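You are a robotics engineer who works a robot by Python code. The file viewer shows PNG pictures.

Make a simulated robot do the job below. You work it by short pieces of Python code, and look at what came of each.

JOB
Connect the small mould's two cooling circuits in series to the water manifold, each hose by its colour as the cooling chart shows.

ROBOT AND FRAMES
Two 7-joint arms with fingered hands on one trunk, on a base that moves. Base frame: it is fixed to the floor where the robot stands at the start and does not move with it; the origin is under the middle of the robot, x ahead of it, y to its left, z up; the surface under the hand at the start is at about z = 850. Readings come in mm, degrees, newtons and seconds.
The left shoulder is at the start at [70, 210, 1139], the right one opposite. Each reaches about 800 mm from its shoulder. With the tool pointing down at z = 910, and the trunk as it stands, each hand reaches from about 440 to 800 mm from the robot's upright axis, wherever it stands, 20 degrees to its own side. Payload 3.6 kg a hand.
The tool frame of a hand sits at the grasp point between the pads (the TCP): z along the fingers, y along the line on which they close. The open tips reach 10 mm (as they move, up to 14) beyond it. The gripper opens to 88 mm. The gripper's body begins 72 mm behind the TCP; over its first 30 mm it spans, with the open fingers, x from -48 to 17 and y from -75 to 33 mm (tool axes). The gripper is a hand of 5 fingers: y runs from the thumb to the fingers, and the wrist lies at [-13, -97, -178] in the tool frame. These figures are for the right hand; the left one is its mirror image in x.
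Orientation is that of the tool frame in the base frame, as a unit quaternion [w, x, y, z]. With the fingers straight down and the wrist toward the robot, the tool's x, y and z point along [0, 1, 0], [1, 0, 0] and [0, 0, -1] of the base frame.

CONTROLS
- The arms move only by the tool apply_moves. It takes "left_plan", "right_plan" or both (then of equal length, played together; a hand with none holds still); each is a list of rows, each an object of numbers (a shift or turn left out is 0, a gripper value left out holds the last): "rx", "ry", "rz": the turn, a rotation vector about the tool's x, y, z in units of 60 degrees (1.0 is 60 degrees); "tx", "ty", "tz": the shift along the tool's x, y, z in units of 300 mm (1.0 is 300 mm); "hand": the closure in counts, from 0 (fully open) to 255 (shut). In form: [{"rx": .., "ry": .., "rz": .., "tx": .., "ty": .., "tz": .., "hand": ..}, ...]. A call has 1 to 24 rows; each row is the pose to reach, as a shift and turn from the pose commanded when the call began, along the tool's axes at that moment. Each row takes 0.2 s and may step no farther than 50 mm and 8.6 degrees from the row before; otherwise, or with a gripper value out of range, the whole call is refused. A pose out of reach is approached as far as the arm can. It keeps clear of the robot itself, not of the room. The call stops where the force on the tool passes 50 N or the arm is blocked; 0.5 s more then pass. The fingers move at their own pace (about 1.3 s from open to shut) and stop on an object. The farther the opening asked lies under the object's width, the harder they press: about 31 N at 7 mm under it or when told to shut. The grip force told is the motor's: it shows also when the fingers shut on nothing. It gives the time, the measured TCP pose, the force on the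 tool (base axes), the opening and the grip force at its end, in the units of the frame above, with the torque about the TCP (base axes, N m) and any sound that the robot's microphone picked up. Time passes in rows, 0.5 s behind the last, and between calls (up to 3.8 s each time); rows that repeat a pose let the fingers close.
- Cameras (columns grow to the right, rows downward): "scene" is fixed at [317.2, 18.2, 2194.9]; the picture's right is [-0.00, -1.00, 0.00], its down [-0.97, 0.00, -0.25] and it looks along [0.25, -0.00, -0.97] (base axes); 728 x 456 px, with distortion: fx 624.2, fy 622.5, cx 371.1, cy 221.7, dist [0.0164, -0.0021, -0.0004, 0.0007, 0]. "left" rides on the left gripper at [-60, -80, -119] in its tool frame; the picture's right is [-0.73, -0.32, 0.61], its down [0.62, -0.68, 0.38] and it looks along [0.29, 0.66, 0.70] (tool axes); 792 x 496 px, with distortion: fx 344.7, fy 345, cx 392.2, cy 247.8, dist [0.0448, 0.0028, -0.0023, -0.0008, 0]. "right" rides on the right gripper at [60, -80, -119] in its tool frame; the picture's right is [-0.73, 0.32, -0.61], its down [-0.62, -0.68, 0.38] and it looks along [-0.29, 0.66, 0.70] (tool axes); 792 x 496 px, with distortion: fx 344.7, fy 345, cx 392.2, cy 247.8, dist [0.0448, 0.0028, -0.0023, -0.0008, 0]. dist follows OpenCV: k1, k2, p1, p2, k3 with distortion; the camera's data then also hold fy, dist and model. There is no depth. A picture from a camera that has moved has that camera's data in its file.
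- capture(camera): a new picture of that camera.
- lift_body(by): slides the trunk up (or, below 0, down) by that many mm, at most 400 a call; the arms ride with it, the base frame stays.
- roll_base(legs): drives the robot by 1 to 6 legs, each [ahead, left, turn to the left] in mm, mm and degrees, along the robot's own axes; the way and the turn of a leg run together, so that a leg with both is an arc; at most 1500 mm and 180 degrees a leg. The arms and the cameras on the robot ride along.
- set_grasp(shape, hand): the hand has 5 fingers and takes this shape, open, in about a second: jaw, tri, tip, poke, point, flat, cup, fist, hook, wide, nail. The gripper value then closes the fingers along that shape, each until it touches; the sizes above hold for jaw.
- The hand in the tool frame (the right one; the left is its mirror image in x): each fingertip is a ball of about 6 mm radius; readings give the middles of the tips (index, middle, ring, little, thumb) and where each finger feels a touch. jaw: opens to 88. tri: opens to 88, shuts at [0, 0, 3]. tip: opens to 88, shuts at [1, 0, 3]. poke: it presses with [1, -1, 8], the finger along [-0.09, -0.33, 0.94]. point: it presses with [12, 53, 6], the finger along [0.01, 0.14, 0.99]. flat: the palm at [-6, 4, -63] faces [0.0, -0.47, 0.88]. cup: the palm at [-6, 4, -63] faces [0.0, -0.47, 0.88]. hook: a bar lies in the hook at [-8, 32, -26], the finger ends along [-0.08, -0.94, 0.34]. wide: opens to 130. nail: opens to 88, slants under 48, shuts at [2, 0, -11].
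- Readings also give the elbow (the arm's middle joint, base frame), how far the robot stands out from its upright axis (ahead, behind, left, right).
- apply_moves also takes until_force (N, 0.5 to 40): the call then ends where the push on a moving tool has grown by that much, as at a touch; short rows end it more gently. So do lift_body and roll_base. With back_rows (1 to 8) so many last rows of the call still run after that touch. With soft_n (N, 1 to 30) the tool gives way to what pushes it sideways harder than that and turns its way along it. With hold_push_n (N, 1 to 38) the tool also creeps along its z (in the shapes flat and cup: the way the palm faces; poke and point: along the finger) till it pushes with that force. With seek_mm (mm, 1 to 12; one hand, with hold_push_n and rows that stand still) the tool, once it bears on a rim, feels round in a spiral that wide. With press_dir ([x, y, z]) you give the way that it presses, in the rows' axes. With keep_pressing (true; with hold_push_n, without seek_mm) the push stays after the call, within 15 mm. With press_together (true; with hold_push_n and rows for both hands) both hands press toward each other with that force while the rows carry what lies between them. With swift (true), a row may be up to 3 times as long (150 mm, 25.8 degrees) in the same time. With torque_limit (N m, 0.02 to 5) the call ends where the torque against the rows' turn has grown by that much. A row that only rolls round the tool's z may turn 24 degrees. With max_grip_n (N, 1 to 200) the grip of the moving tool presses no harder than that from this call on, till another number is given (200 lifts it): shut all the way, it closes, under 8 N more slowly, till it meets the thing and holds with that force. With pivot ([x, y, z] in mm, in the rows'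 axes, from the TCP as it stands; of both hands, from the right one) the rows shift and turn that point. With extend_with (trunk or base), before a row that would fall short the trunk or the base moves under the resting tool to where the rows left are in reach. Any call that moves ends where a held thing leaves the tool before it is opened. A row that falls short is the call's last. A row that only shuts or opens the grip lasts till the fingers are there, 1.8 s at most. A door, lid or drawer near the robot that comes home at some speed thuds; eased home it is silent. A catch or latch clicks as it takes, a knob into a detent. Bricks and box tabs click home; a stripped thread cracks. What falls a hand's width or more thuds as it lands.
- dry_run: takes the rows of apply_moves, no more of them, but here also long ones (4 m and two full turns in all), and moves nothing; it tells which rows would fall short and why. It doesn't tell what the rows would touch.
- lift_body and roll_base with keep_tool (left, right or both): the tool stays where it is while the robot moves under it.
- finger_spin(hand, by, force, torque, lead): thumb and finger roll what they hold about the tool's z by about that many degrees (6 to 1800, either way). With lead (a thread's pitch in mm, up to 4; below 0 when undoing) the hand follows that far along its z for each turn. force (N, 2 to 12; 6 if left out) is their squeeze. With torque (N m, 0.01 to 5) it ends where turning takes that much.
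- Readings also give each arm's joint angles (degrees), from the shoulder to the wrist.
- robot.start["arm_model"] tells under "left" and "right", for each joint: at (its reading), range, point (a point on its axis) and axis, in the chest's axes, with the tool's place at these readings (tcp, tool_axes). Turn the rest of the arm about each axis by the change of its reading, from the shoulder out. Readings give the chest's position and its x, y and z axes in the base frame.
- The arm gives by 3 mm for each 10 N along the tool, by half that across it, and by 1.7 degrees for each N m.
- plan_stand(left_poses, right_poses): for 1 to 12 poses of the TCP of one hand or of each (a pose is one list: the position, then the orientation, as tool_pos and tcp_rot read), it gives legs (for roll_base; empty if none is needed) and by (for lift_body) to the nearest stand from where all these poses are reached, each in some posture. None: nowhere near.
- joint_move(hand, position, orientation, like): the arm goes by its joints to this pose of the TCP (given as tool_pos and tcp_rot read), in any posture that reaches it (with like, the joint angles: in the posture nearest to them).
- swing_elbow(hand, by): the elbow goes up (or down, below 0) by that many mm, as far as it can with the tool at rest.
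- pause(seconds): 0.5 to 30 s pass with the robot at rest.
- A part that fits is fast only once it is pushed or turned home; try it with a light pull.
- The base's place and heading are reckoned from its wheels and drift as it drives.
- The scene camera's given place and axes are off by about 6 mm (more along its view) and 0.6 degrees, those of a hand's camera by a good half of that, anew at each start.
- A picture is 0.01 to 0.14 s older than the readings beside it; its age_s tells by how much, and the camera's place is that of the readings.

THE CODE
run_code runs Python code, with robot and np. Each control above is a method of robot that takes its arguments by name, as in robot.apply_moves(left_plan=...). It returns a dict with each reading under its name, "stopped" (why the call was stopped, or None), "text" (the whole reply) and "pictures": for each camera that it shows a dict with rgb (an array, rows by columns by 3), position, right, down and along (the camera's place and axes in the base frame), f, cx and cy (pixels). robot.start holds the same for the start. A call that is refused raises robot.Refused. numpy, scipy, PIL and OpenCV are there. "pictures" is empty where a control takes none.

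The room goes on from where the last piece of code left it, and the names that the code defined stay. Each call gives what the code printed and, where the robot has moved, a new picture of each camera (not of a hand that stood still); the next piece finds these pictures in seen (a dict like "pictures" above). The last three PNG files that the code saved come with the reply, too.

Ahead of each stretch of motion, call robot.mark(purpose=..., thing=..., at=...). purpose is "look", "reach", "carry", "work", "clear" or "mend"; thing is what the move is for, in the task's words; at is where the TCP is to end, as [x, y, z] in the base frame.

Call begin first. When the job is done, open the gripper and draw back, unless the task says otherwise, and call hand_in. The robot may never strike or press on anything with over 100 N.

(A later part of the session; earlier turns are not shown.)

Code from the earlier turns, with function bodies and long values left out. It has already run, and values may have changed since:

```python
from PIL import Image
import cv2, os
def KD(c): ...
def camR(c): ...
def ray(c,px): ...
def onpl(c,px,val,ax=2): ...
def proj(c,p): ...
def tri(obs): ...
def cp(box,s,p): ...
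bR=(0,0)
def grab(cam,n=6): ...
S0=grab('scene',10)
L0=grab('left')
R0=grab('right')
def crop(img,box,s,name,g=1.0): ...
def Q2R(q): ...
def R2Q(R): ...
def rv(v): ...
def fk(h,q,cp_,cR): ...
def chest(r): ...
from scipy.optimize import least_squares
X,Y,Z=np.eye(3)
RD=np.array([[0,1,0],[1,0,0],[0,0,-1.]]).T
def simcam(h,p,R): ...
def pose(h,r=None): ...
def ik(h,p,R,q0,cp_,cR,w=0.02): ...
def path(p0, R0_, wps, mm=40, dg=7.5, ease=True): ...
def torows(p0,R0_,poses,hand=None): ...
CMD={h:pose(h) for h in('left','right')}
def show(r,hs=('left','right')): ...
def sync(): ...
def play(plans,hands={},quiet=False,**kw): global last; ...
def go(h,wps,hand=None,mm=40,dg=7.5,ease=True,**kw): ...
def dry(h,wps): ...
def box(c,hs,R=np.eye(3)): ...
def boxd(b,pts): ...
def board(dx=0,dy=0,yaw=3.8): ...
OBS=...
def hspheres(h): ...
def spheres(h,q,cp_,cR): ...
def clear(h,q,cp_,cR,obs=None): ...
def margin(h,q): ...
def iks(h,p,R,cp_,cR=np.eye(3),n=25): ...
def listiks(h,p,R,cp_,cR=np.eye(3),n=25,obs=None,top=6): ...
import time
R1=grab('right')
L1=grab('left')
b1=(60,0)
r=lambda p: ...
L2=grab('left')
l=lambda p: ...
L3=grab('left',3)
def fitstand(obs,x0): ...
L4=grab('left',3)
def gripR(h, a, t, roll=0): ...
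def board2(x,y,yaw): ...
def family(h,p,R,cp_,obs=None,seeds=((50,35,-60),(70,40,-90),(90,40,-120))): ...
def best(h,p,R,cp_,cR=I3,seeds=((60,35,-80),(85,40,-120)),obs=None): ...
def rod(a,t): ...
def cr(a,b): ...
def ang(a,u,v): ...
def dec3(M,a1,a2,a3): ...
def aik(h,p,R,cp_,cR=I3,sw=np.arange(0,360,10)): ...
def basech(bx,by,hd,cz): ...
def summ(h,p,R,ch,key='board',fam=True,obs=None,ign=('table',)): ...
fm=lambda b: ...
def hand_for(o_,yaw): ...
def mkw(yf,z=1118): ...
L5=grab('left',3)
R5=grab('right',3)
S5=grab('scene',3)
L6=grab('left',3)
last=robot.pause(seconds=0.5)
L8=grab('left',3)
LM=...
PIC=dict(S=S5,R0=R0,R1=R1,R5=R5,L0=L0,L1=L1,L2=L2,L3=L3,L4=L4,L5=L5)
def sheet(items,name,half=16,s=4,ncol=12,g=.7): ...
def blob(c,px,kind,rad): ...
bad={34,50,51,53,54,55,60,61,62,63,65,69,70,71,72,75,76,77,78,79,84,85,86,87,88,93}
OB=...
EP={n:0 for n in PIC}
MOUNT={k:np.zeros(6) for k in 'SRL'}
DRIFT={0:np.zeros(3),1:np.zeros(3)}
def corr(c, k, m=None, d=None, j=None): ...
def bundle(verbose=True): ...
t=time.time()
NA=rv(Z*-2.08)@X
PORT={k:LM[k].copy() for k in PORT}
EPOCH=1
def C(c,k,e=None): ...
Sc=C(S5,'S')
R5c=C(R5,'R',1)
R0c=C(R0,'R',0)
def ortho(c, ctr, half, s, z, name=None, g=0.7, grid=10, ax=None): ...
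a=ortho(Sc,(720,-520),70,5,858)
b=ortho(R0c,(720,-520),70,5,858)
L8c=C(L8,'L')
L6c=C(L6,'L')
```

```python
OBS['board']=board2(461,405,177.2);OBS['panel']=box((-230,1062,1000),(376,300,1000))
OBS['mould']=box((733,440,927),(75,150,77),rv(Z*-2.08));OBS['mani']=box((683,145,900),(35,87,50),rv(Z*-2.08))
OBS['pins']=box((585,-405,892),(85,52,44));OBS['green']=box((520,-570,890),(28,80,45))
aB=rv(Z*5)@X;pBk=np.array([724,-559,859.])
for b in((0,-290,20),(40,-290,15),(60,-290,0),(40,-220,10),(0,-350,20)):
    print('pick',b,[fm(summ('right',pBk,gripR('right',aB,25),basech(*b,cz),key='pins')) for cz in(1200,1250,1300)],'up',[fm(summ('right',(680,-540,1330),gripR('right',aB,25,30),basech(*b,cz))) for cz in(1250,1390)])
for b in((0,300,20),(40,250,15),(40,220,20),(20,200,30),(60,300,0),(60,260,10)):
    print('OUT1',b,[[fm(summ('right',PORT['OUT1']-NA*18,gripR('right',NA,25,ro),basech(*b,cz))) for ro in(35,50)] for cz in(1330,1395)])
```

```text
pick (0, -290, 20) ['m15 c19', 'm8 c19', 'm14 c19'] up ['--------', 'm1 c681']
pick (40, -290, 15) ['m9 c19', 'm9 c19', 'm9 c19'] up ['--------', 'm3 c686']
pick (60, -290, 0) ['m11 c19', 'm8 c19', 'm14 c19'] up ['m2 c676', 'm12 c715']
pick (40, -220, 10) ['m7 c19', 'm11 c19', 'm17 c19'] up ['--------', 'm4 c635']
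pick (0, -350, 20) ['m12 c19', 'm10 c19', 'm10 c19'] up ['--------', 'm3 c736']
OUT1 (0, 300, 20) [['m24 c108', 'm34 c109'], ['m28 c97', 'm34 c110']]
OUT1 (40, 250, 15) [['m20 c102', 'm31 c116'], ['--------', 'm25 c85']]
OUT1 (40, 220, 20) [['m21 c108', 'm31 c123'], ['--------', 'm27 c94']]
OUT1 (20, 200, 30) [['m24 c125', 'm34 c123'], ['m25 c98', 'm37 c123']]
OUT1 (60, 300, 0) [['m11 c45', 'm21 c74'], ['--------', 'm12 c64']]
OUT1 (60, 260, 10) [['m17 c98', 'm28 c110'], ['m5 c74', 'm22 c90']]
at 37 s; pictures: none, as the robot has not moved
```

```python
ch=chest(last)
for pS,tilt,yw in (((290,200,1330),-20,0),((300,170,1340),-30,0),((280,150,1340),-20,-20)):
    RS=rv(Z*yw)@rv(Y*tilt)@RD
    L=[q for q in aik('left',pS,RS,*ch) if q[2]<0 and q[0]>0]
    print(pS,tilt,yw,simcam('left',pS,RS)['position'],proj(simcam('left',pS,RS),[(262,0,850),(270,300,850),(255,-200,850)]).round(0).tolist())
    for q in L: print('  ',q.round(0),round(margin('left',q)),(fk('left',q,*ch)[0][3]-ch[0]).round(0))
print('pick postures')
for cz in (1280,1330):
  for q in aik('right',pBk,gripR('right',aB,25),*basech(40,-260,15,cz)): print(cz,q.round(0),fk('right',q,*basech(40,-260,15,cz))[0][3].round(0))
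print('up')
for ro in(30,50):
  for q in aik('right',(660,-520,1330),gripR('right',rv(Z*5)@X,25,ro),*basech(40,-260,15,1400)):
    if q[2]<0: print(ro,q.round(0))
print('plug')
for q in aik('right',PORT['OUT1']-NA*30,gripR('right',NA,25,50),*basech(40,240,15,1360)): print(q.round(0),clear('right',q,*basech(40,240,15,1360))['board'])
```

```text
. 108.] [ 340. -506. 1036.]
1280 [ 27.  20.  -3.  64. 159.  74. -72.] [ 340. -506. 1036.]
1280 [ 27.  15.   5.  64. -28. -72. 103.] [ 337. -484. 1030.]
1280 [ 27.  15.   5.  64. 152.  72. -77.] [ 337. -484. 1030.]
1280 [ 28.  10.  14.  64. -34. -69.  98.] [ 337. -461. 1027.]
1280 [ 28.  10.  14.  64. 146.  69. -82.] [ 337. -461. 1027.]
1280 [ 29.   5.  22.  64. -41. -65.  93.] [ 339. -438. 1028.]
1280 [ 29.   5.  22.  64. 139.  65. -87.] [ 339. -438. 1028.]
1280 [ 31.   1.  30.  64. -47. -62.  89.] [ 342. -415. 1032.]
1280 [ 31.   1.  30.  64. 133.  62. -91.] [ 342. -415. 1032.]
1280 [ 34.  -4.  39.  64. -54. -57.  85.] [ 348. -394. 1040.]
1280 [ 34.  -4.  39.  64. 126.  57. -95.] [ 348. -394. 1040.]
1280 [ 38.  -7.  48.  64. -60. -53.  81.] [ 355. -374. 1051.]
1280 [ 38.  -7.  48.  64. 120.  53. -99.] [ 355. -374. 1051.]
1280 [ 42. -11.  57.  64. -67. -48.  78.] [ 364. -358. 1064.]
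1280 [  42.  -11.   57.   64.  113.   48. -102.] [ 364. -358. 1064.]
1280 [ 47. -13.  67.  64. -73. -43.  76.] [ 374. -344. 1080.]
1280 [  47.  -13.   67.   64.  107.   43. -104.] [ 374. -344. 1080.]
1280 [ 52. -15.  76.  64. -80. -38.  74.] [ 384. -333. 1098.]
1280 [  52.  -15.   76.   64.  100.   38. -106.] [ 384. -333. 1098.]
1280 [ 57. -15.  86.  64. -88. -32.  73.] [ 396. -327. 1118.]
1280 [  57.  -15.   86.   64.   92.   32. -107.] [ 396. -327. 1118.]
1280 [ 62. -15.  96.  64. -96. -27.  73.] [ 407. -324. 1138.]
1280 [  62.  -15.   96.   64.   84.   27. -107.] [ 407. -324. 1138.]
1280 [  68.  -14.  106.   64. -107.  -22.   76.] [ 419. -326. 1158.]
1280 [  68.  -14.  106.   64.   73.   22. -104.] [ 419. -326. 1158.]
1280 [  73.  -12.  116.   64. -122.  -17.   83.] [ 430. -331. 1178.]
1280 [ 73. -12. 116.  64.  58.  17. -97.] [ 430. -331. 1178.]
1280 [  77.  -10.  125.   64. -145.  -13.   98.] [ 440. -341. 1196.]
1280 [ 77. -10. 125.  64.  35.  13. -83.] [ 440. -341. 1196.]
1280 [ 81.  -7. 134.  64.   2.  11. -57.] [ 449. -354. 1214.]
1280 [ 85.  -3. 143.  64. 148. -12. 149.] [ 456. -370. 1229.]
1280 [ 85.  -3. 143.  64. -32.  12. -31.] [ 456. -370. 1229.]
1280 [  85.   36. -146.   64.   61.  -52.  168.] [ 451. -541. 1236.]
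1280 [  85.   36. -146.   64. -119.   52.  -12.] [ 451. -541. 1236.]
1280 [  81.   40. -134.   64.   54.  -57.  164.] [ 443. -558. 1222.]
1280 [  81.   40. -134.   64. -126.   57.  -16.] [ 443. -558. 1222.]
1280 [  76.   43. -122.   64.   48.  -61.  160.] [ 433. -572. 1206.]
1280 [  76.   43. -122.   64. -132.   61.  -20.] [ 433. -572. 1206.]
1280 [  69.   46. -109.   64.   42.  -65.  156.] [ 422. -582. 1189.]
1280 [  69.   46. -109.   64. -138.   65.  -24.] [ 422. -582. 1189.]
1280 [ 62.  47. -95.  64.  35. -68. 151.] [ 411. -589. 1169.]
1280 [  62.   47.  -95.   64. -145.   68.  -29.] [ 411. -589. 1169.]
1330 [ 47.  39. -73.  51.  22. -65. 144.] [ 394. -560. 1163.]
1330 [  47.   39.  -73.   51. -158.   65.  -36.] [ 394. -560. 1163.]
1330 [ 42.  37. -61.  51.  14. -66. 139.] [ 384. -557. 1148.]
1330 [ 38.  35. -49.  51.   7. -67. 135.] [ 375. -551. 1134.]
1330 [ 34.  32. -38.  51.   0. -68. 130.] [ 366. -542. 1121.]
1330 [ 32.  28. -28.  51.  -7. -67. 125.] [ 359. -530. 1109.]
1330 [ 30.  24. -18.  51. -14. -66. 120.] [ 353. -517. 1100.]
1330 [ 29.  20.  -8.  51. -21. -65. 116.] [ 349. -501. 1092.]
1330 [ 29.  20.  -8.  51. 159.  65. -64.] [ 349. -501. 1092.]
1330 [ 29.  16.   1.  51. -28. -63. 111.] [ 346. -484. 1086.]
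1330 [ 29.  16.   1.  51. 152.  63. -69.] [ 346. -484. 1086.]
1330 [ 29.  12.  10.  51. -35. -61. 107.] [ 345. -467. 1083.]
1330 [ 29.  12.  10.  51. 145.  61. -73.] [ 345. -467. 1083.]
1330 [ 30.   8.  19.  51. -42. -58. 103.] [ 345. -449. 1083.]
1330 [ 30.   8.  19.  51. 138.  58. -77.] [ 345. -449. 1083.]
1330 [ 32.   4.  28.  51. -49. -55.  99.] [ 348. -431. 1085.]
1330 [ 32.   4.  28.  51. 131.  55. -81.] [ 348. -431. 1085.]
1330 [ 34.   0.  37.  51. -56. -52.  96.] [ 352. -414. 1090.]
1330 [ 34.   0.  37.  51. 124.  52. -84.] [ 352. -414. 1090.]
1330 [ 37.  -3.  46.  51. -63. -48.  93.] [ 358. -399. 1097.]
1330 [ 37.  -3.  46.  51. 117.  48. -87.] [ 358. -399. 1097.]
1330 [ 40.  -6.  55.  51. -70. -44.  90.] [ 365. -385. 1106.]
1330 [ 40.  -6.  55.  51. 110.  44. -90.] [ 365. -385. 1106.]
1330 [ 44.  -8.  64.  51. -78. -39.  89.] [ 373. -373. 1117.]
1330 [ 44.  -8.  64.  51. 102.  39. -91.] [ 373. -373. 1117.]
1330 [ 48.  -9.  74.  51. -86. -35.  88.] [ 382. -364. 1130.]
1330 [ 48.  -9.  74.  51.  94.  35. -92.] [ 382. -364. 1130.]
1330 [ 52. -10.  84.  51. -95. -31.  88.] [ 391. -358. 1144.]
1330 [ 52. -10.  84.  51.  85.  31. -92.] [ 391. -358. 1144.]
1330 [  56.  -10.   94.   51. -105.  -26.   89.] [ 402. -355. 1158.]
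1330 [ 56. -10.  94.  51.  75.  26. -91.] [ 402. -355. 1158.]
1330 [  60.   -9.  103.   51. -118.  -22.   93.] [ 412. -355. 1173.]
1330 [ 60.  -9. 103.  51.  62.  22. -87.] [ 412. -355. 1173.]
1330 [  64.   -8.  113.   51. -134.  -19.  101.] [ 421. -358. 1188.]
1330 [ 64.  -8. 113.  51.  46.  19. -79.] [ 421. -358. 1188.]
1330 [  68.   -6.  123.   51. -154.  -16.  113.] [ 431. -365. 1202.]
1330 [ 68.  -6. 123.  51.  26.  16. -67.] [ 431. -365. 1202.]
1330 [ 71.  -4. 132.  51.   1.  15. -51.] [ 439. -374. 1215.]
1330 [ 74.  -0. 141.  51. 156. -16. 146.] [ 446. -385. 1227.]
1330 [ 74.  -0. 141.  51. -24.  16. -35.] [ 446. -385. 1227.]
1330 [  75.   31. -145.   51.   63.  -47.  167.] [ 448. -517. 1239.]
1330 [  75.   31. -145.   51. -117.   47.  -13.] [ 448. -517. 1239.]
1330 [  72.   34. -134.   51.   56.  -51.  164.] [ 441. -531. 1230.]
1330 [  72.   34. -134.   51. -124.   51.  -16.] [ 441. -531. 1230.]
1330 [  68.   37. -122.   51.   49.  -55.  160.] [ 432. -542. 1219.]
1330 [  68.   37. -122.   51. -131.   55.  -20.] [ 432. -542. 1219.]
1330 [  63.   39. -110.   51.   42.  -58.  157.] [ 423. -551. 1206.]
1330 [  63.   39. -110.   51. -138.   58.  -23.] [ 423. -551. 1206.]
1330 [ 58.  40. -98.  51.  36. -61. 153.] [ 414. -557. 1192.]
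1330 [  58.   40.  -98.   51. -144.   61.  -27.] [ 414. -557. 1192.]
1330 [ 52.  40. -85.  51.  29. -63. 148.] [ 404. -560. 1178.]
1330 [  52.   40.  -85.   51. -151.   63.  -32.] [ 404. -560. 1178.]
up
30 [ 147.   65. -142.   99.   92.  -78.  140.]
30 [ 147.   65. -142.   99.  -88.   78.  -40.]
30 [-19. 143.  -1.  99. 122. -48. 130.]
30 [-19. 143.  -1.  99. -58.  48. -50.]
50 [ 151.   71. -147.   94.  108.  -69.  131.]
50 [ 151.   71. -147.   94.  -72.   69.  -49.]
50 [ 133.   76. -123.   94.  100.  -77.  133.]
50 [ 133.   76. -123.   94.  -80.   77.  -47.]
50 [-19. 144. -12.  94. 160. -42. 100.]
50 [-19. 144. -12.  94. -20.  42. -80.]
50 [-17. 136.  -6.  94. 147. -45. 110.]
50 [-17. 136.  -6.  94. -33.  45. -70.]
plug
[  64.    5. -106.   54.   57.  -47. -167.] (109, 'fore')
[  64.    5. -106.   54. -123.   47.   13.] (109, 'fore')
[  60.    6.  -97.   54.   50.  -51. -171.] (98, 'fore')
[  60.    6.  -97.   54. -130.   51.    9.] (98, 'fore')
[  56.    6.  -87.   54. -136.   54.    5.] (87, 'fore')
[  51.    5.  -78.   54. -143.   57.    1.] (73, 'fore')
[  47.    4.  -69.   54. -149.   60.   -4.] (58, 'fore')
[ 43.   2. -59.  54.  24. -62. 172.] (43, 'fore')
[  43.    2.  -59.   54. -156.   62.   -8.] (43, 'fore')
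[ 39.  -0. -50.  54.  18. -64. 167.] (26, 'fore')
[  39.   -0.  -50.   54. -162.   64.  -13.] (26, 'fore')
[ 36.  -3. -41.  54.  11. -65. 162.] (10, 'fore')
[ 34.  -7. -33.  54.   4. -66. 157.] (-5, 'fore')
[ 32. -11. -24.  54.  -3. -66. 152.] (-21, 'fore')
[ 30. -15. -15.  54.  -9. -65. 147.] (-38, 'fore')
[ 29. -19.  -7.  54. -16. -64. 142.] (-46, 'fore')
[ 29. -19.  -7.  54. 164.  64. -38.] (-46, 'fore')
[  79.   -5. -142.   54.   85.  -30. -158.] (113, 'hand')
[  79.   -5. -142.   54.  -95.   30.   22.] (113, 'hand')
[  76.   -2. -134.   54.   77.  -35. -159.] (113, 'hand')
[  76.   -2. -134.   54. -103.   35.   21.] (113, 'hand')
[  72.    1. -125.   54.   70.  -39. -161.] (113, 'hand')
[  72.    1. -125.   54. -110.   39.   19.] (113, 'hand')
[  69.    3. -115.   54.   63.  -43. -164.] (113, 'hand')
[  69.    3. -115.   54. -117.   43.   16.] (113, 'hand')
at 37 s; pictures: none, as the robot has not moved
```

```python
def sols(h,p,R,ch,cond=lambda q:q[2]<0 and q[0]>0,step=10):
    return [q for q in aik(h,np.array(p,float),R,*ch,sw=np.arange(0,360,step)) if cond(q)]
def jpath(h,q0,q1,ch,n=9,th=80):
    for t in np.linspace(0,1,n):
        q=q0+(q1-q0)*t;pts,_,tp,_=fk(h,q,*ch);print('  ',tp.round(0),pts[3].round(0),{k:v for k,v in clear(h,q,*ch).items() if v[0]<th})
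ch=chest(last)
for pS,tilt,yw in (((300,170,1330),-30,0),((300,170,1330),-15,-15)):
    RS=rv(Z*yw)@rv(Y*tilt)@RD
    print(pS,tilt,yw,simcam('left',pS,RS)['position'],proj(simcam('left',pS,RS),[(262,0,850),(270,300,850),(255,-200,850)]).round(0).tolist())
    for q in sols('left',pS,RS,ch,lambda q:q[2]<0 and q[0]>0 and q[5]<0,15): print('  ',q.round(0),round(margin('left',q)),(fk('left',q,*ch)[0][3]-ch[0]).round(0))
```

```text
(300, 170, 1330) -30 0 [ 171.2  111.  1394.6] [[1527.0, 890.0], [715.0, 844.0], [5259.0, 1351.0]]
(300, 170, 1330) -15 -15 [ 180.7  140.9 1425.7] [[881.0, 439.0], [638.0, 639.0], [1111.0, 284.0]]
   [ 152.   59. -140.  142.   60.  -50.   79.] 2 [168. 466. 141.]
   [ 89.  68. -71. 142.  59. -75.  62.] 2 [208. 485.   7.]
   [ 126.   68. -111.  142.   60.  -63.   70.] 2 [188. 485.  75.]
at 37 s; pictures: none, as the robot has not moved
```

```python
pS=np.array([410,70,1370.]);RS=rv(Z*-15)@RD
L=sols('left',pS,RS,ch,lambda q:q[2]<0 and q[0]>0 and q[5]<0,8)
for q in L: print('  ',q.round(0),round(margin('left',q)),(fk('left',q,*ch)[0][3]-ch[0]).round(0))
qS=max(L,key=lambda q:margin('left',q));jpath('left',np.array(last['left_joint angles']),qS,ch,12)
# right: hover over the black coupling, as it will lie once the base is at its stand
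chP=basech(0,-290,20,1300)
RA=gripR('right',aB,25);pH=pBk-RA[:,2]*60+Z*60
L=sols('right',pH,RA,chP,lambda q:q[5]>0 and q[4]<0 and q[2]<0)
for q in L: print('  ',q.round(0),round(margin('right',q)))
print('pick');
for q in sols('right',pBk,RA,chP,lambda q:q[5]>0 and q[4]<0 and q[2]<0): print('  ',q.round(0),round(margin('right',q)),clear('right',q,*chP)['pins'])
```

```text
[ 128.   31. -113.  100.   91.  -60.   56.] 21 [293. 348. 160.]
   [ 134.   28. -121.  100.   96.  -53.   55.] 26 [281. 336. 184.]
   [ 139.   25. -129.  100.  102.  -47.   54.] 18 [268. 321. 206.]
   [ 144.   21. -136.  100.  109.  -41.   51.] 11 [256. 303. 225.]
   [ 148.   16. -143.  100.  117.  -35.   48.] 4 [244. 281. 242.]
   [107.  34. -85. 100.  77. -78.  53.] 3 [325. 360.  79.]
   [114.  34. -95. 100.  81. -72.  55.] 9 [315. 360. 107.]
   [ 121.   33. -104.  100.   86.  -66.   55.] 15 [304. 356. 134.]
   [ 280.  412. 1144.] [  -1.  513. 1409.] {'board': (66, 'hand')}
   [ 310.  397. 1163.] [  23.  506. 1419.] {'board': (54, 'hand')}
   [ 334.  380. 1184.] [  46.  497. 1432.] {'board': (59, 'hand')}
   [ 354.  359. 1206.] [  66.  486. 1446.] {}
   [ 370.  334. 1227.] [  84.  473. 1462.] {}
   [ 382.  305. 1248.] [ 101.  459. 1479.] {}
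   [ 392.  272. 1268.] [ 114.  442. 1497.] {}
   [ 398.  236. 1288.] [ 126.  424. 1515.] {}
   [ 404.  197. 1308.] [ 134.  404. 1534.] {}
   [ 407.  156. 1328.] [ 140.  383. 1553.] {}
   [ 409.  113. 1349.] [ 143.  361. 1571.] {}
   [ 410.   70. 1370.] [ 144.  338. 1589.] {}
   [  70.   58.  -93.   80. -141.   80.  -31.] 1
   [  99.   50. -140.   80. -122.   66.  -18.] 7
   [  92.   54. -126.   80. -128.   71.  -22.] 10
   [  82.   57. -111.   80. -134.   76.  -27.] 5
pick
   [  51.   41.  -73.   49. -154.   67.  -38.] 10 (19, 'wrist')
   [  46.   39.  -60.   49. -162.   69.  -42.] 2 (19, 'wrist')
   [  78.   33. -145.   49. -110.   49.  -19.] 2 (19, 'wrist')
   [  75.   36. -134.   49. -117.   52.  -21.] 13 (19, 'wrist')
   [  71.   39. -123.   49. -125.   56.  -24.] 24 (19, 'wrist')
   [  67.   40. -111.   49. -132.   59.  -27.] 22 (19, 'wrist')
   [  61.   41.  -98.   49. -140.   62.  -30.] 19 (19, 'wrist')
   [  56.   42.  -85.   49. -147.   65.  -34.] 16 (19, 'wrist')
at 37 s; pictures: none, as the robot has not moved
```

```python
pH=pBk-RA[:,2]*50+Z*25
L=sols('right',pH,RA,chP,lambda q:q[5]>0 and q[4]<0 and q[2]<0,5);qH=max(L,key=lambda q:margin('right',q));print(qH,margin('right',qH))
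jpath('right',np.array(last['right_joint angles']),qH,ch,12,130)
def leg_to(x,y,hd):
    bx,by,bh=last['robot x, y, heading'];th=np.radians(hd-bh);d=rv(Z*-bh)[:2,:2]@np.array([x-bx,y-by])
    V=np.eye(2) if abs(th)<1e-6 else np.array([[np.sin(th),-(1-np.cos(th))],[1-np.cos(th),np.sin(th)]])/th
    a=np.linalg.solve(V,d);return [float(a[0]),float(a[1]),float(hd-bh)]
print(leg_to(0,-290,20))
```

```text
[  87.2   48.5 -131.    72.2 -125.9   64.4  -18.5] 16.044366063541304
   [ 412. -122. 1031.] [ 148. -365. 1253.] {}
   [ 447. -179.  987.] [ 152. -370. 1265.] {}
   [ 493. -235.  984.] [ 155. -374. 1276.] {'pins': (126, 'hand')}
   [ 538. -268. 1011.] [ 158. -379. 1288.] {'pins': (120, 'hand')}
   [ 567. -271. 1049.] [ 159. -385. 1299.] {}
   [ 573. -251. 1075.] [ 160. -390. 1311.] {}
   [ 555. -227. 1076.] [ 161. -395. 1322.] {}
   [ 520. -223. 1053.] [ 160. -401. 1333.] {}
   [ 479. -252. 1019.] [ 158. -406. 1344.] {'pins': (118, 'hand')}
   [ 445. -317.  993.] [ 156. -412. 1355.] {'table': (128, 'hand'), 'pins': (96, 'hand')}
   [ 427. -405.  995.] [ 153. -417. 1366.] {'pins': (113, 'hand'), 'green': (122, 'hand')}
   [ 428. -492. 1033.] [ 149. -423. 1376.] {}
[91.5595281713913, -313.64939367100095, 20.0]
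at 37 s; pictures: none, as the robot has not moved
```

```python
fl=lambda v:[float(x) for x in v]
def jm(h,p,R,q):
    global last
    last=robot.joint_move(hand=h,position=fl(p),orientation=R2Q(R),like=fl(q));show(last,[h]);CMD[h]=(np.array(p,float),R)
robot.mark(purpose='clear',thing='card stand that blocks the ports',at=fl(pS))
jm('left',pS,RS,qS)
robot.mark(purpose='reach',thing='black hose, first coupling',at=fl(pBk))
ch=chest(last);_,_,tp,tR=fk('right',qH,*ch)
jm('right',tp,tR,qH)
last=robot.roll_base(legs=[leg_to(0,-290,20)]);show(last);sync()
S9=grab('scene',4);R9=grab('right',4);L9=grab('left',4)
```

```text
t 40.9 stopped: None base [-143.9, 1.5, 0.0] chest [-136.0, -0.8, 1406.9]
  left [409.1, 69.9, 1373.4] F [0.4, -0.3, 0.4] T [0.02, 0.04, 0.01] w 49.5 g 0.1 q [131.4, 30.8, -116.7, 101.0, 94.0, -57.2, 55.0] el [145.2, 345.5, 1579.5]
t 45.6 stopped: None base [-143.9, 1.5, 0.0] chest [-136.9, -0.7, 1408.1]
  right [427.7, -493.9, 1035.6] F [0.4, -0.2, 0.1] T [-0.01, 0.01, 0.0] w 87.7 g 0.1 q [87.2, 49.6, -129.6, 73.5, -126.9, 65.6, -18.7] el [144.9, -428.4, 1377.4]
t 48.8 stopped: None base [7.5, -287.3, 21.1] chest [10.8, -288.9, 1407.0]
  left [495.0, -28.3, 1372.7] F [0.8, 1.3, -0.2] T [0.01, -0.04, -0.01] w 49.5 g 0.0 q [131.2, 30.7, -116.9, 101.0, 93.8, -57.1, 55.1] el [152.3, 134.5, 1577.7]
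  right [715.1, -549.9, 1035.6] F [-0.5, -0.6, -0.2] T [0.0, 0.0, -0.05] w 87.7 g 0.0 q [87.2, 49.7, -129.6, 73.5, -126.9, 65.6, -18.7] el [426.3, -590.1, 1378.2]
at 49 s; pictures: scene, right, left
```

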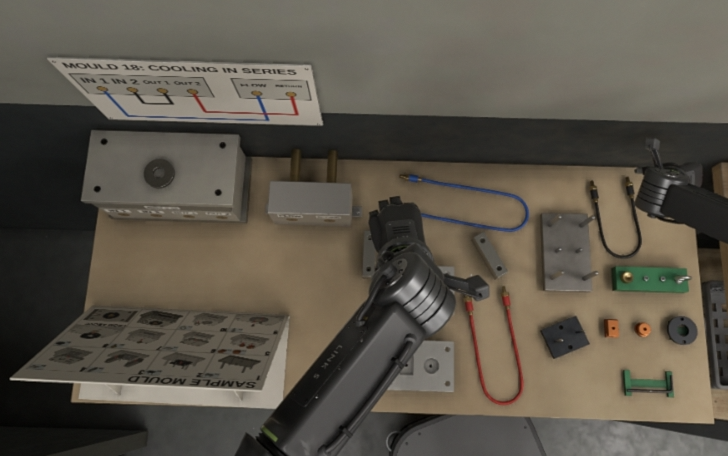

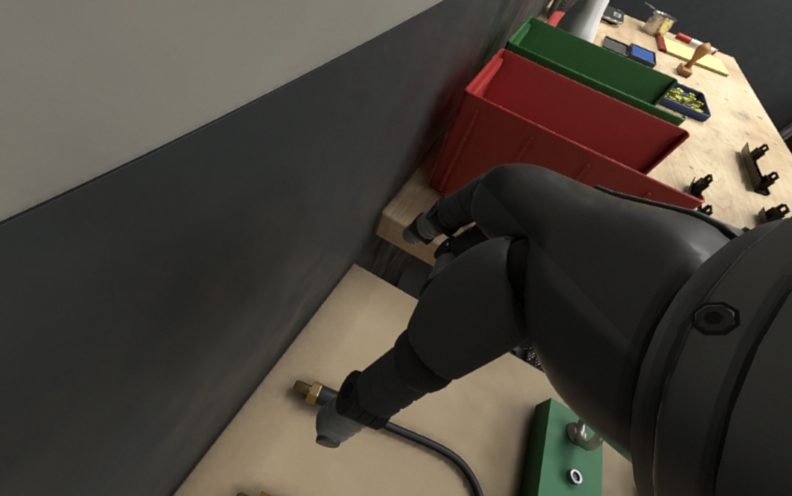

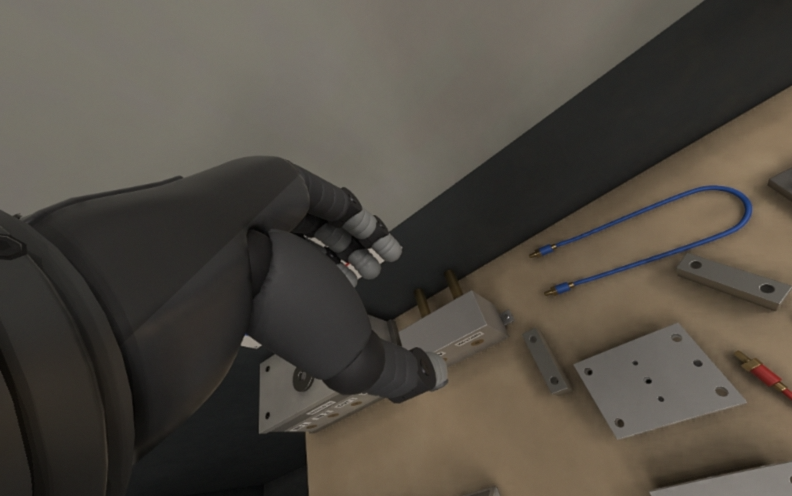

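```python
def find(c,k,keys,d=None,extra=0):
    cc=corr(c,k,d=DRIFT[EPOCH] if d is None else d);out=[]
    for key_ in keys:
        p=LM[key_];dd=(np.array(p)-cc['position'])@cc['along']
        if dd<40: continue
        px=blob(cc,proj(cc,p),'port' if key_.isupper() else 'dark',max(8,(20 if key_.isupper() else 14)*c['f']/dd+3)+extra)
        if px is not None: out.append((key_,c,k,px))
    return out
def localize(obs,new=True,prior=(15,15,1.5)):
    global EPOCH
    d0=DRIFT[EPOCH].copy()
    def f(d): return np.r_[np.concatenate([(proj(corr(c,k,d=d),LM[n])-px)/.4 for n,c,k,px in obs]),(d-d0)/np.array(prior)]
    s=least_squares(f,d0,loss='soft_l1')
    if new: EPOCH=max(DRIFT)+1
    DRIFT[EPOCH]=s.x;print('drift',s.x.round(2).tolist(),{o_[0]:round(float(np.linalg.norm(e))*.4,1) for o_,e in zip(obs,s.fun[:-3].reshape(-1,2))})
def W2B(p,R=None):
    d=DRIFT[EPOCH];Rz=rv(Z*d[2]);q=Rz.T@(np.array(p,float)-np.array([d[0],d[1],0]));return q if R is None else (q,Rz.T@R)
def B2W(p,R=None):
    d=DRIFT[EPOCH];Rz=rv(Z*d[2]);q=Rz@np.array(p,float)+np.array([d[0],d[1],0]);return q if R is None else (q,Rz@R)
ob=find(L9,'L',['mFL','mBL','sp1','sp2','p1','p2','p3','p4','q1','q2','RET'],extra=3)
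sheet([(n,c,px) for n,c,k,px in ob],'a.png');localize(ob)
a=ortho(C(S9,'S'),(720,-555),45,7,858);b=ortho(C(R9,'R'),(720,-555),45,7,858);Image.fromarray(np.hstack([a,b])).save('b.png')
```

```text
drift [1.6, 0.33, -0.55] {'mFL': 0.4, 'mBL': 0.5, 'sp1': 0.3, 'sp2': 0.2, 'p1': 1.2, 'p2': 0.2, 'p3': 0.2, 'p4': 1.1, 'q1': 0.5, 'q2': 0.4, 'RET': 0.4}
at 49 s; pictures: a.png, b.png
```

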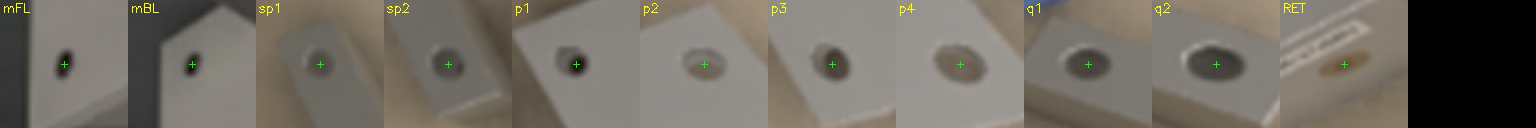

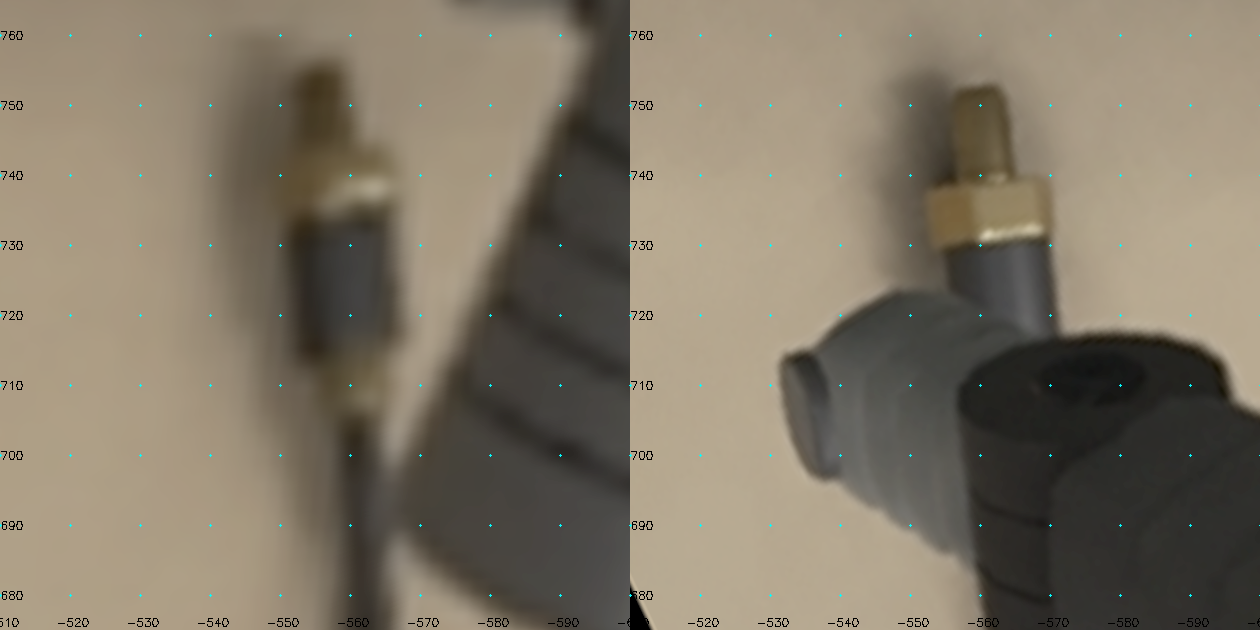

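```python
PINCH={'right':np.array([0.7,0,2.8]),'left':np.array([-0.7,0,2.8])}
def tcp_for(h,pw,Rw):  # pinch point in world -> TCP pose in the reckoned frame
    return W2B(np.array(pw)-Rw@PINCH[h],Rw)
last=robot.lift_body(by=-100);sync()
aB=rv(Z*6)@X;RA=gripR('right',aB,25);pg=np.array([720,-563,858.5])
go('right',[tcp_for('right',pg+Z*30,RA)],hand=140,mm=25)
print(last['right_fingertips'])
R10=grab('right',4);S10=grab('scene',4)
a=ortho(C(S10,'S'),(720,-555),45,7,858);b=ortho(C(R10,'R'),(720,-555),45,7,858);Image.fromarray(np.hstack([a,b])).save('b.png')
```

```text
t 51.7 stopped: None base [7.5, -287.3, 21.1] chest [12.3, -289.3, 1304.4]
  right [722.0, -556.4, 891.0] F [0.8, -0.5, 0.1] T [0.02, -0.01, -0.02] w 45.0 g 0.0 q [78.4, 46.1, -126.1, 63.7, -128.4, 60.2, -19.1] el [428.3, -572.2, 1241.7]
  | right joints allow a turn about the tool's z of: [50.0, -40.0]
[[0.4, 24.3, 2.3], [-6.3, -3.2, -39.7], [-21.3, -5.6, -45.5], [-30.6, -7.2, -51.9], [-0.6, -31.1, 1.7]]
at 52 s; pictures: scene, right, left, b.png
```

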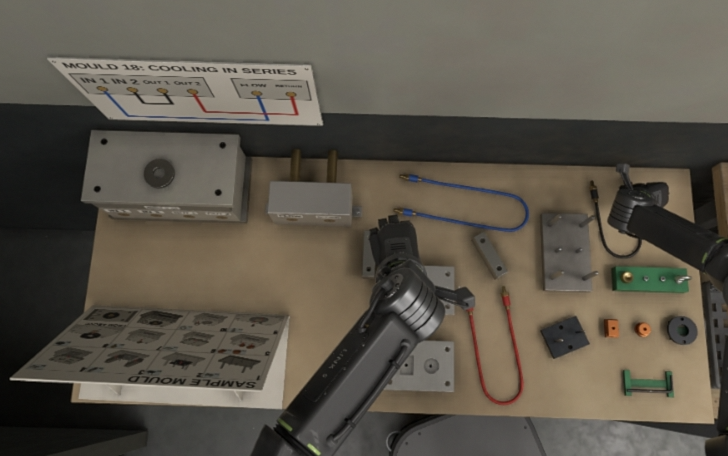

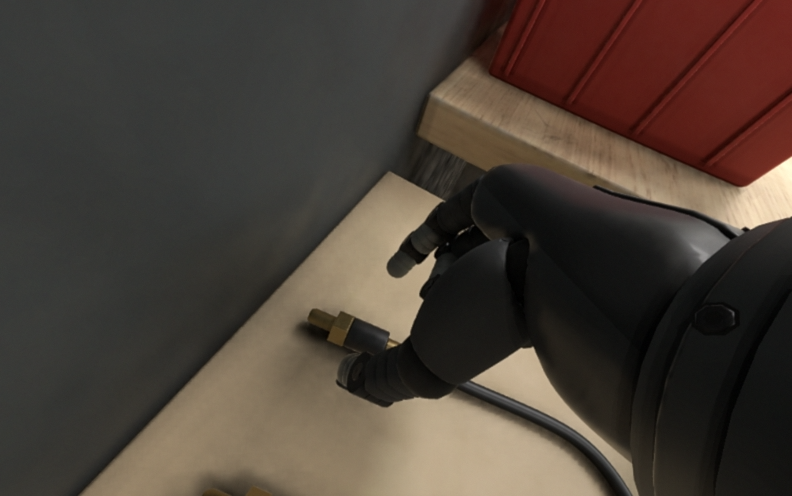

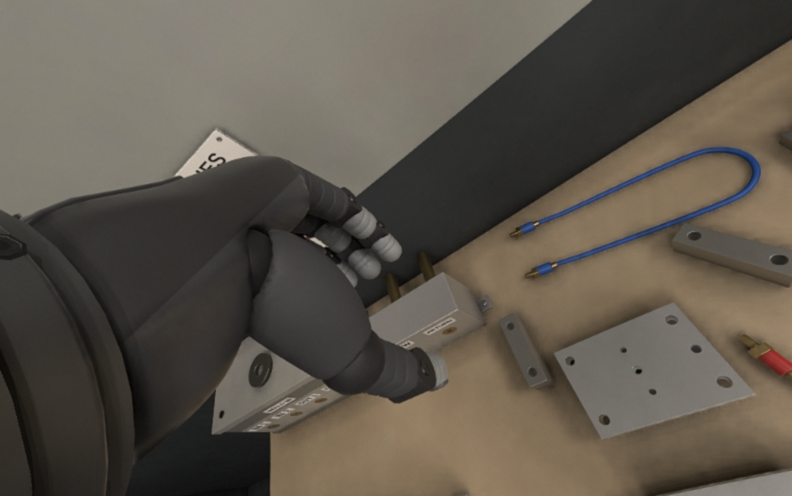

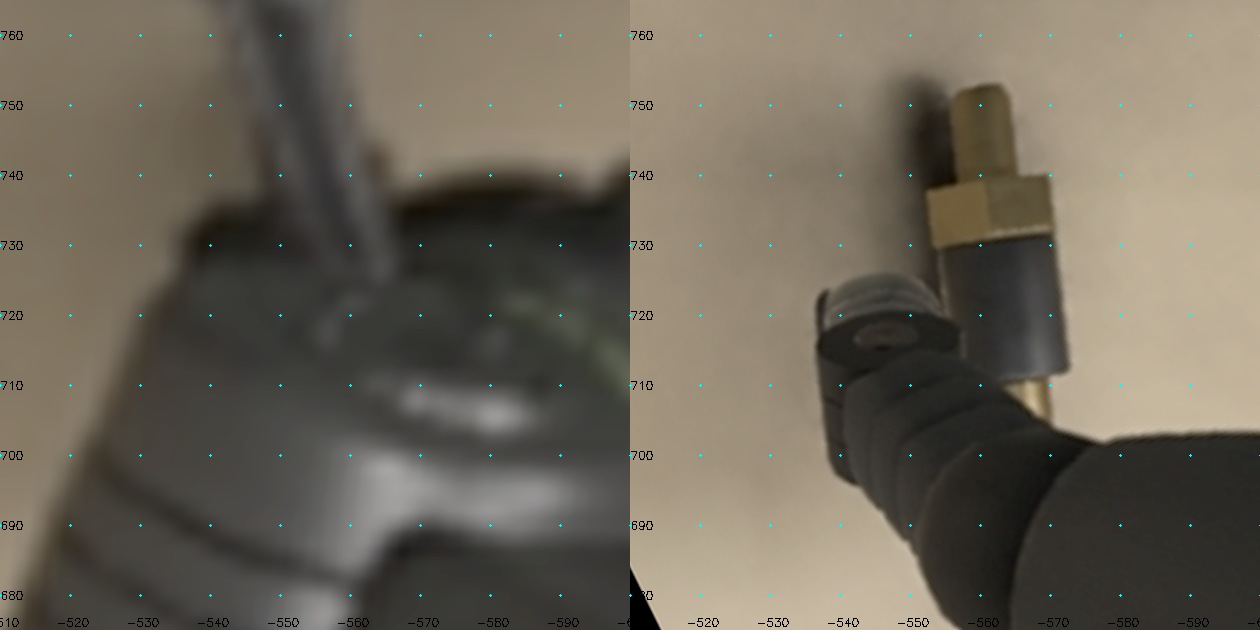

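```python
pg=np.array([720.3,-563,858.0])+RA[:,1]*1.0
go('right',[tcp_for('right',pg+Z*8,RA)],hand=165,mm=12,ease=False,quiet=True)
go('right',[tcp_for('right',pg,RA)],mm=3,ease=False,until_force=3)
print(last['right_fingertips'],last.get('right_touch'))
play({'right':[CMD['right']]},{'right':255},max_grip_n=200)
print(last['right_fingertips'])
R11=grab('right',4);crop(R11['rgb'],(280,220,480,400),6,'a.png',.7)
```

```text
t 54.2 stopped: stopped in row 3 (right hand): the force on the tool changed by as much as was asked; the commanded pose now lies on the row's line, as far along as the tool got base [7.5, -287.3, 21.1] chest [12.1, -289.3, 1304.4]
  right [722.7, -557.1, 860.6] F [-0.9, 0.5, 0.5] T [0.02, -0.01, 0.03] w 32.0 g 0.0 q [73.3, 42.5, -125.4, 56.4, -127.7, 56.5, -19.0] el [429.6, -555.7, 1218.9]
  | right_touch: [-, -, -, -, [-3.8, -24.0, 10.3]]
  | right joints allow a turn about the tool's z of: [40.0, -40.0]
  | stopped in row 3 (right hand): the force on the tool changed by as much as was asked; the commanded pose now lies on the row's line, as far along as the tool got
[[-0.7, 21.3, 2.6], [-6.3, -3.2, -39.7], [-21.3, -5.6, -45.5], [-30.7, -7.3, -52.1], [-0.5, -21.6, 2.5]] [None, None, None, None, [-3.8, -24.0, 10.3]]
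t 55.3 stopped: None base [7.5, -287.3, 21.1] chest [11.9, -289.3, 1304.5]
  right [722.1, -557.8, 862.5] F [0.4, 0.3, 1.6] T [0.01, 0.01, 0.0] w 7.9 g 27.5 q [73.3, 42.5, -125.4, 56.4, -127.8, 56.5, -19.0] el [429.6, -555.7, 1218.9]
  | left_mean force: [-0.14, 0.13, -0.14]
  | right_mean force: [-0.3, 0.05, 1.29]
  | right_touch: [[0.1, 9.6, 3.2], -, -, -, [-0.7, -10.2, 4.5]]
  | right joints allow a turn about the tool's z of: [40.0, -40.0]
[[0.7, 12.4, 4.1], [-6.9, -3.6, -39.8], [-21.3, -5.6, -45.5], [-30.7, -7.3, -52.1], [-0.5, -13.9, 2.5]]
at 55 s; pictures: scene, right, a.png
```

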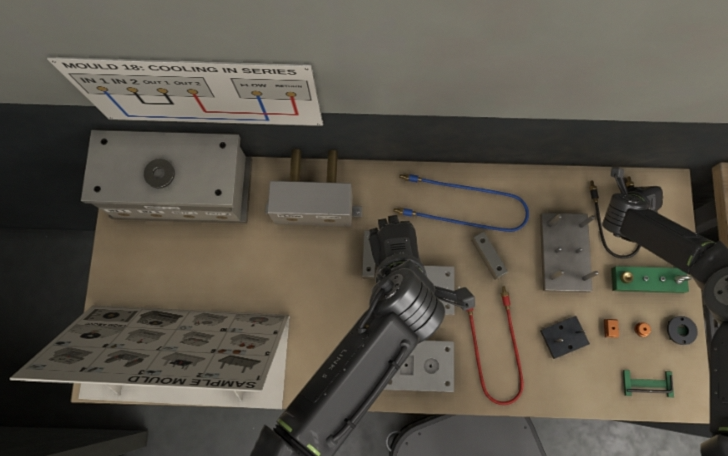

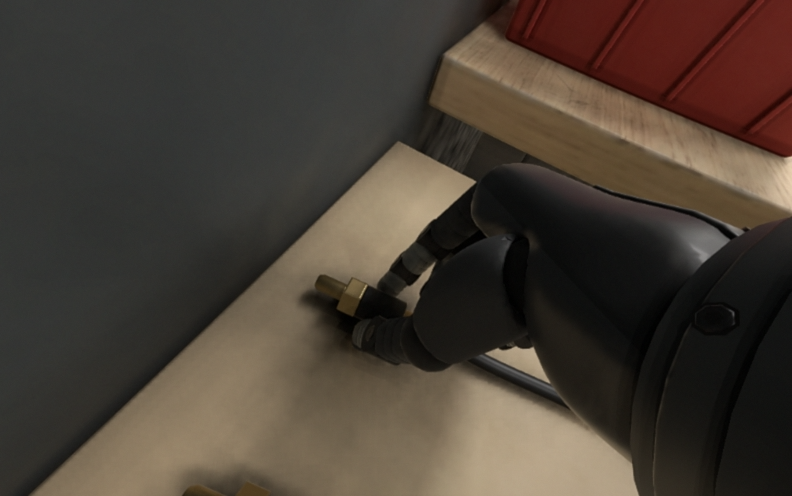

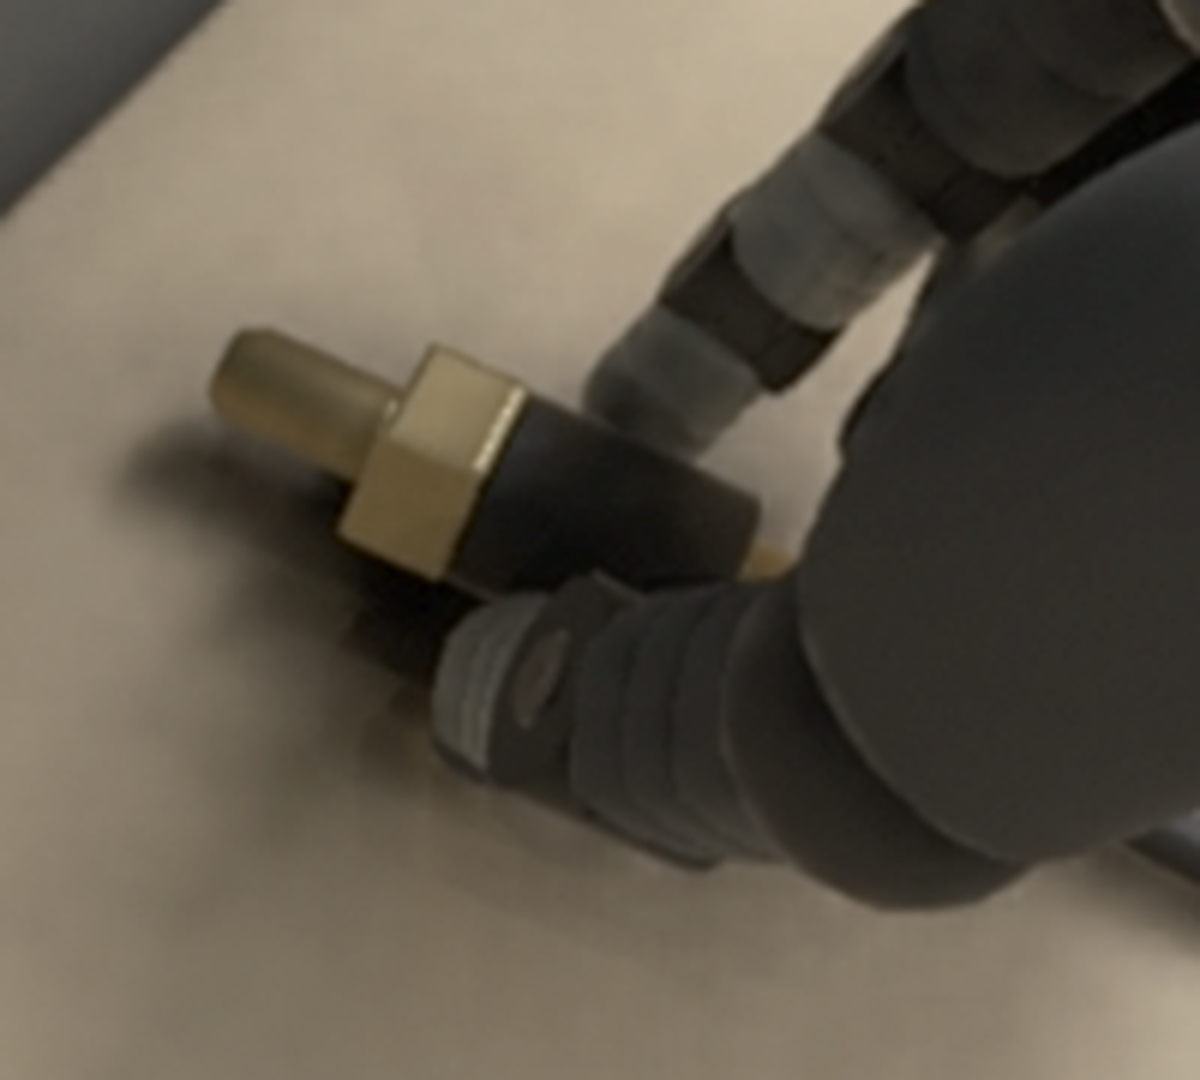

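```python
def pitch(a,d): # a turned upward by d degrees
    a=np.array(a,float);return rv(np.cross(a,Z)/np.linalg.norm(np.cross(a,Z))*d)@a
flip=lambda q:q[5]>0 and q[4]<0 and q[2]<0
chU=basech(7.5,-287,21.1,1400)
for pp in((720,-520,1310),(690,-480,1310),(720,-450,1310)):
  for pi_ in(15,30,45):
    s=''
    for ro in(0,25,50):
        R=gripR('right',pitch(rv(Z*18)@X,pi_),25,ro);L=sols('right',pp,R,chU,flip,6)
        if L:q=max(L,key=lambda q:margin('right',q));s+=f' | r{ro} m{margin("right",q):.0f} {q.round(0).astype(int).tolist()}'
        else:s+=' | ---'
    print(pp,pi_,s)
```

```text
(720, -520, 1310) 15  | r0 m4 [130, 66, -134, 101, -129, 77, -34] | r25 m16 [126, 75, -123, 94, -108, 65, -50] | r50 m21 [113, 78, -109, 80, -78, 60, -71]
(720, -520, 1310) 30  | r0 m7 [131, 70, -140, 109, -146, 73, -16] | r25 m26 [-19, 121, 0, 103, -121, 31, -15] | r50 m36 [112, 85, -111, 90, -82, 41, -71]
(720, -520, 1310) 45  | r0 m7 [-34, 139, -3, 112, -157, 60, 38] | r25 m17 [9, 74, -1, 108, -147, 51, -37] | r50 m50 [13, 88, -16, 94, -85, 21, -74]
(690, -480, 1310) 15  | r0 m2 [138, 59, -145, 109, -125, 78, -23] | r25 m14 [134, 73, -131, 103, -110, 67, -39] | r50 m21 [129, 79, -126, 93, -82, 56, -59]
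(690, -480, 1310) 30  | r0 m1 [133, 66, -141, 116, -144, 80, -9] | r25 m22 [-18, 125, -1, 112, -129, 35, -2] | r50 m38 [85, 87, -81, 101, -95, 43, -56]
(690, -480, 1310) 45  | r0 m2 [-35, 145, 0, 120, -153, 67, 42] | r25 m11 [11, 76, -6, 118, -153, 58, -27] | r50 m38 [6, 96, -16, 106, -112, 15, -39]
(720, -450, 1310) 15  | r0 m3 [133, 50, -144, 100, -120, 74, -22] | r25 m16 [130, 64, -131, 96, -106, 62, -37] | r50 m25 [115, 72, -113, 86, -82, 56, -58]
(720, -450, 1310) 30  | r0 m5 [128, 57, -140, 108, -140, 76, -6] | r25 m21 [123, 73, -126, 106, -129, 56, -23] | r50 m39 [92, 80, -90, 95, -96, 42, -54]
(720, -450, 1310) 45  | r0 m2 [123, 59, -140, 112, -159, 79, 11] | r25 m10 [71, 79, -73, 111, -154, 54, -14] | r50 m43 [62, 83, -65, 101, -114, 25, -44]
at 55 s; pictures: none, as the robot has not moved
```

```python
robot.mark(purpose='carry',thing='black hose, first coupling to OUT 1',at=fl(PORT['OUT1']-NA*18))
p,R=CMD['right']
go('right',[(p+Z*25,R),(p+np.array([-15,10,150]),rv(aB*10)@R)],mm=25)
R12=grab('right',4);crop(R12['rgb'],(280,220,480,400),6,'a.png',.7)
```

```text
t 57.5 stopped: None base [7.5, -287.3, 21.1] chest [12.3, -289.7, 1304.4]
  right [708.1, -546.9, 1010.4] F [-0.9, -0.6, -1.3] T [0.03, 0.0, -0.02] w 11.6 g 14.1 q [95.0, 62.3, -120.2, 85.3, -123.5, 69.4, -28.1] el [396.8, -643.4, 1305.0]
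  | right_touch: [[1.5, 8.3, 1.8], -, -, -, [1.6, -8.1, 2.1]]
  | right joints allow a turn about the tool's z of: [90.0, -50.0]
at 58 s; pictures: scene, right, a.png
```

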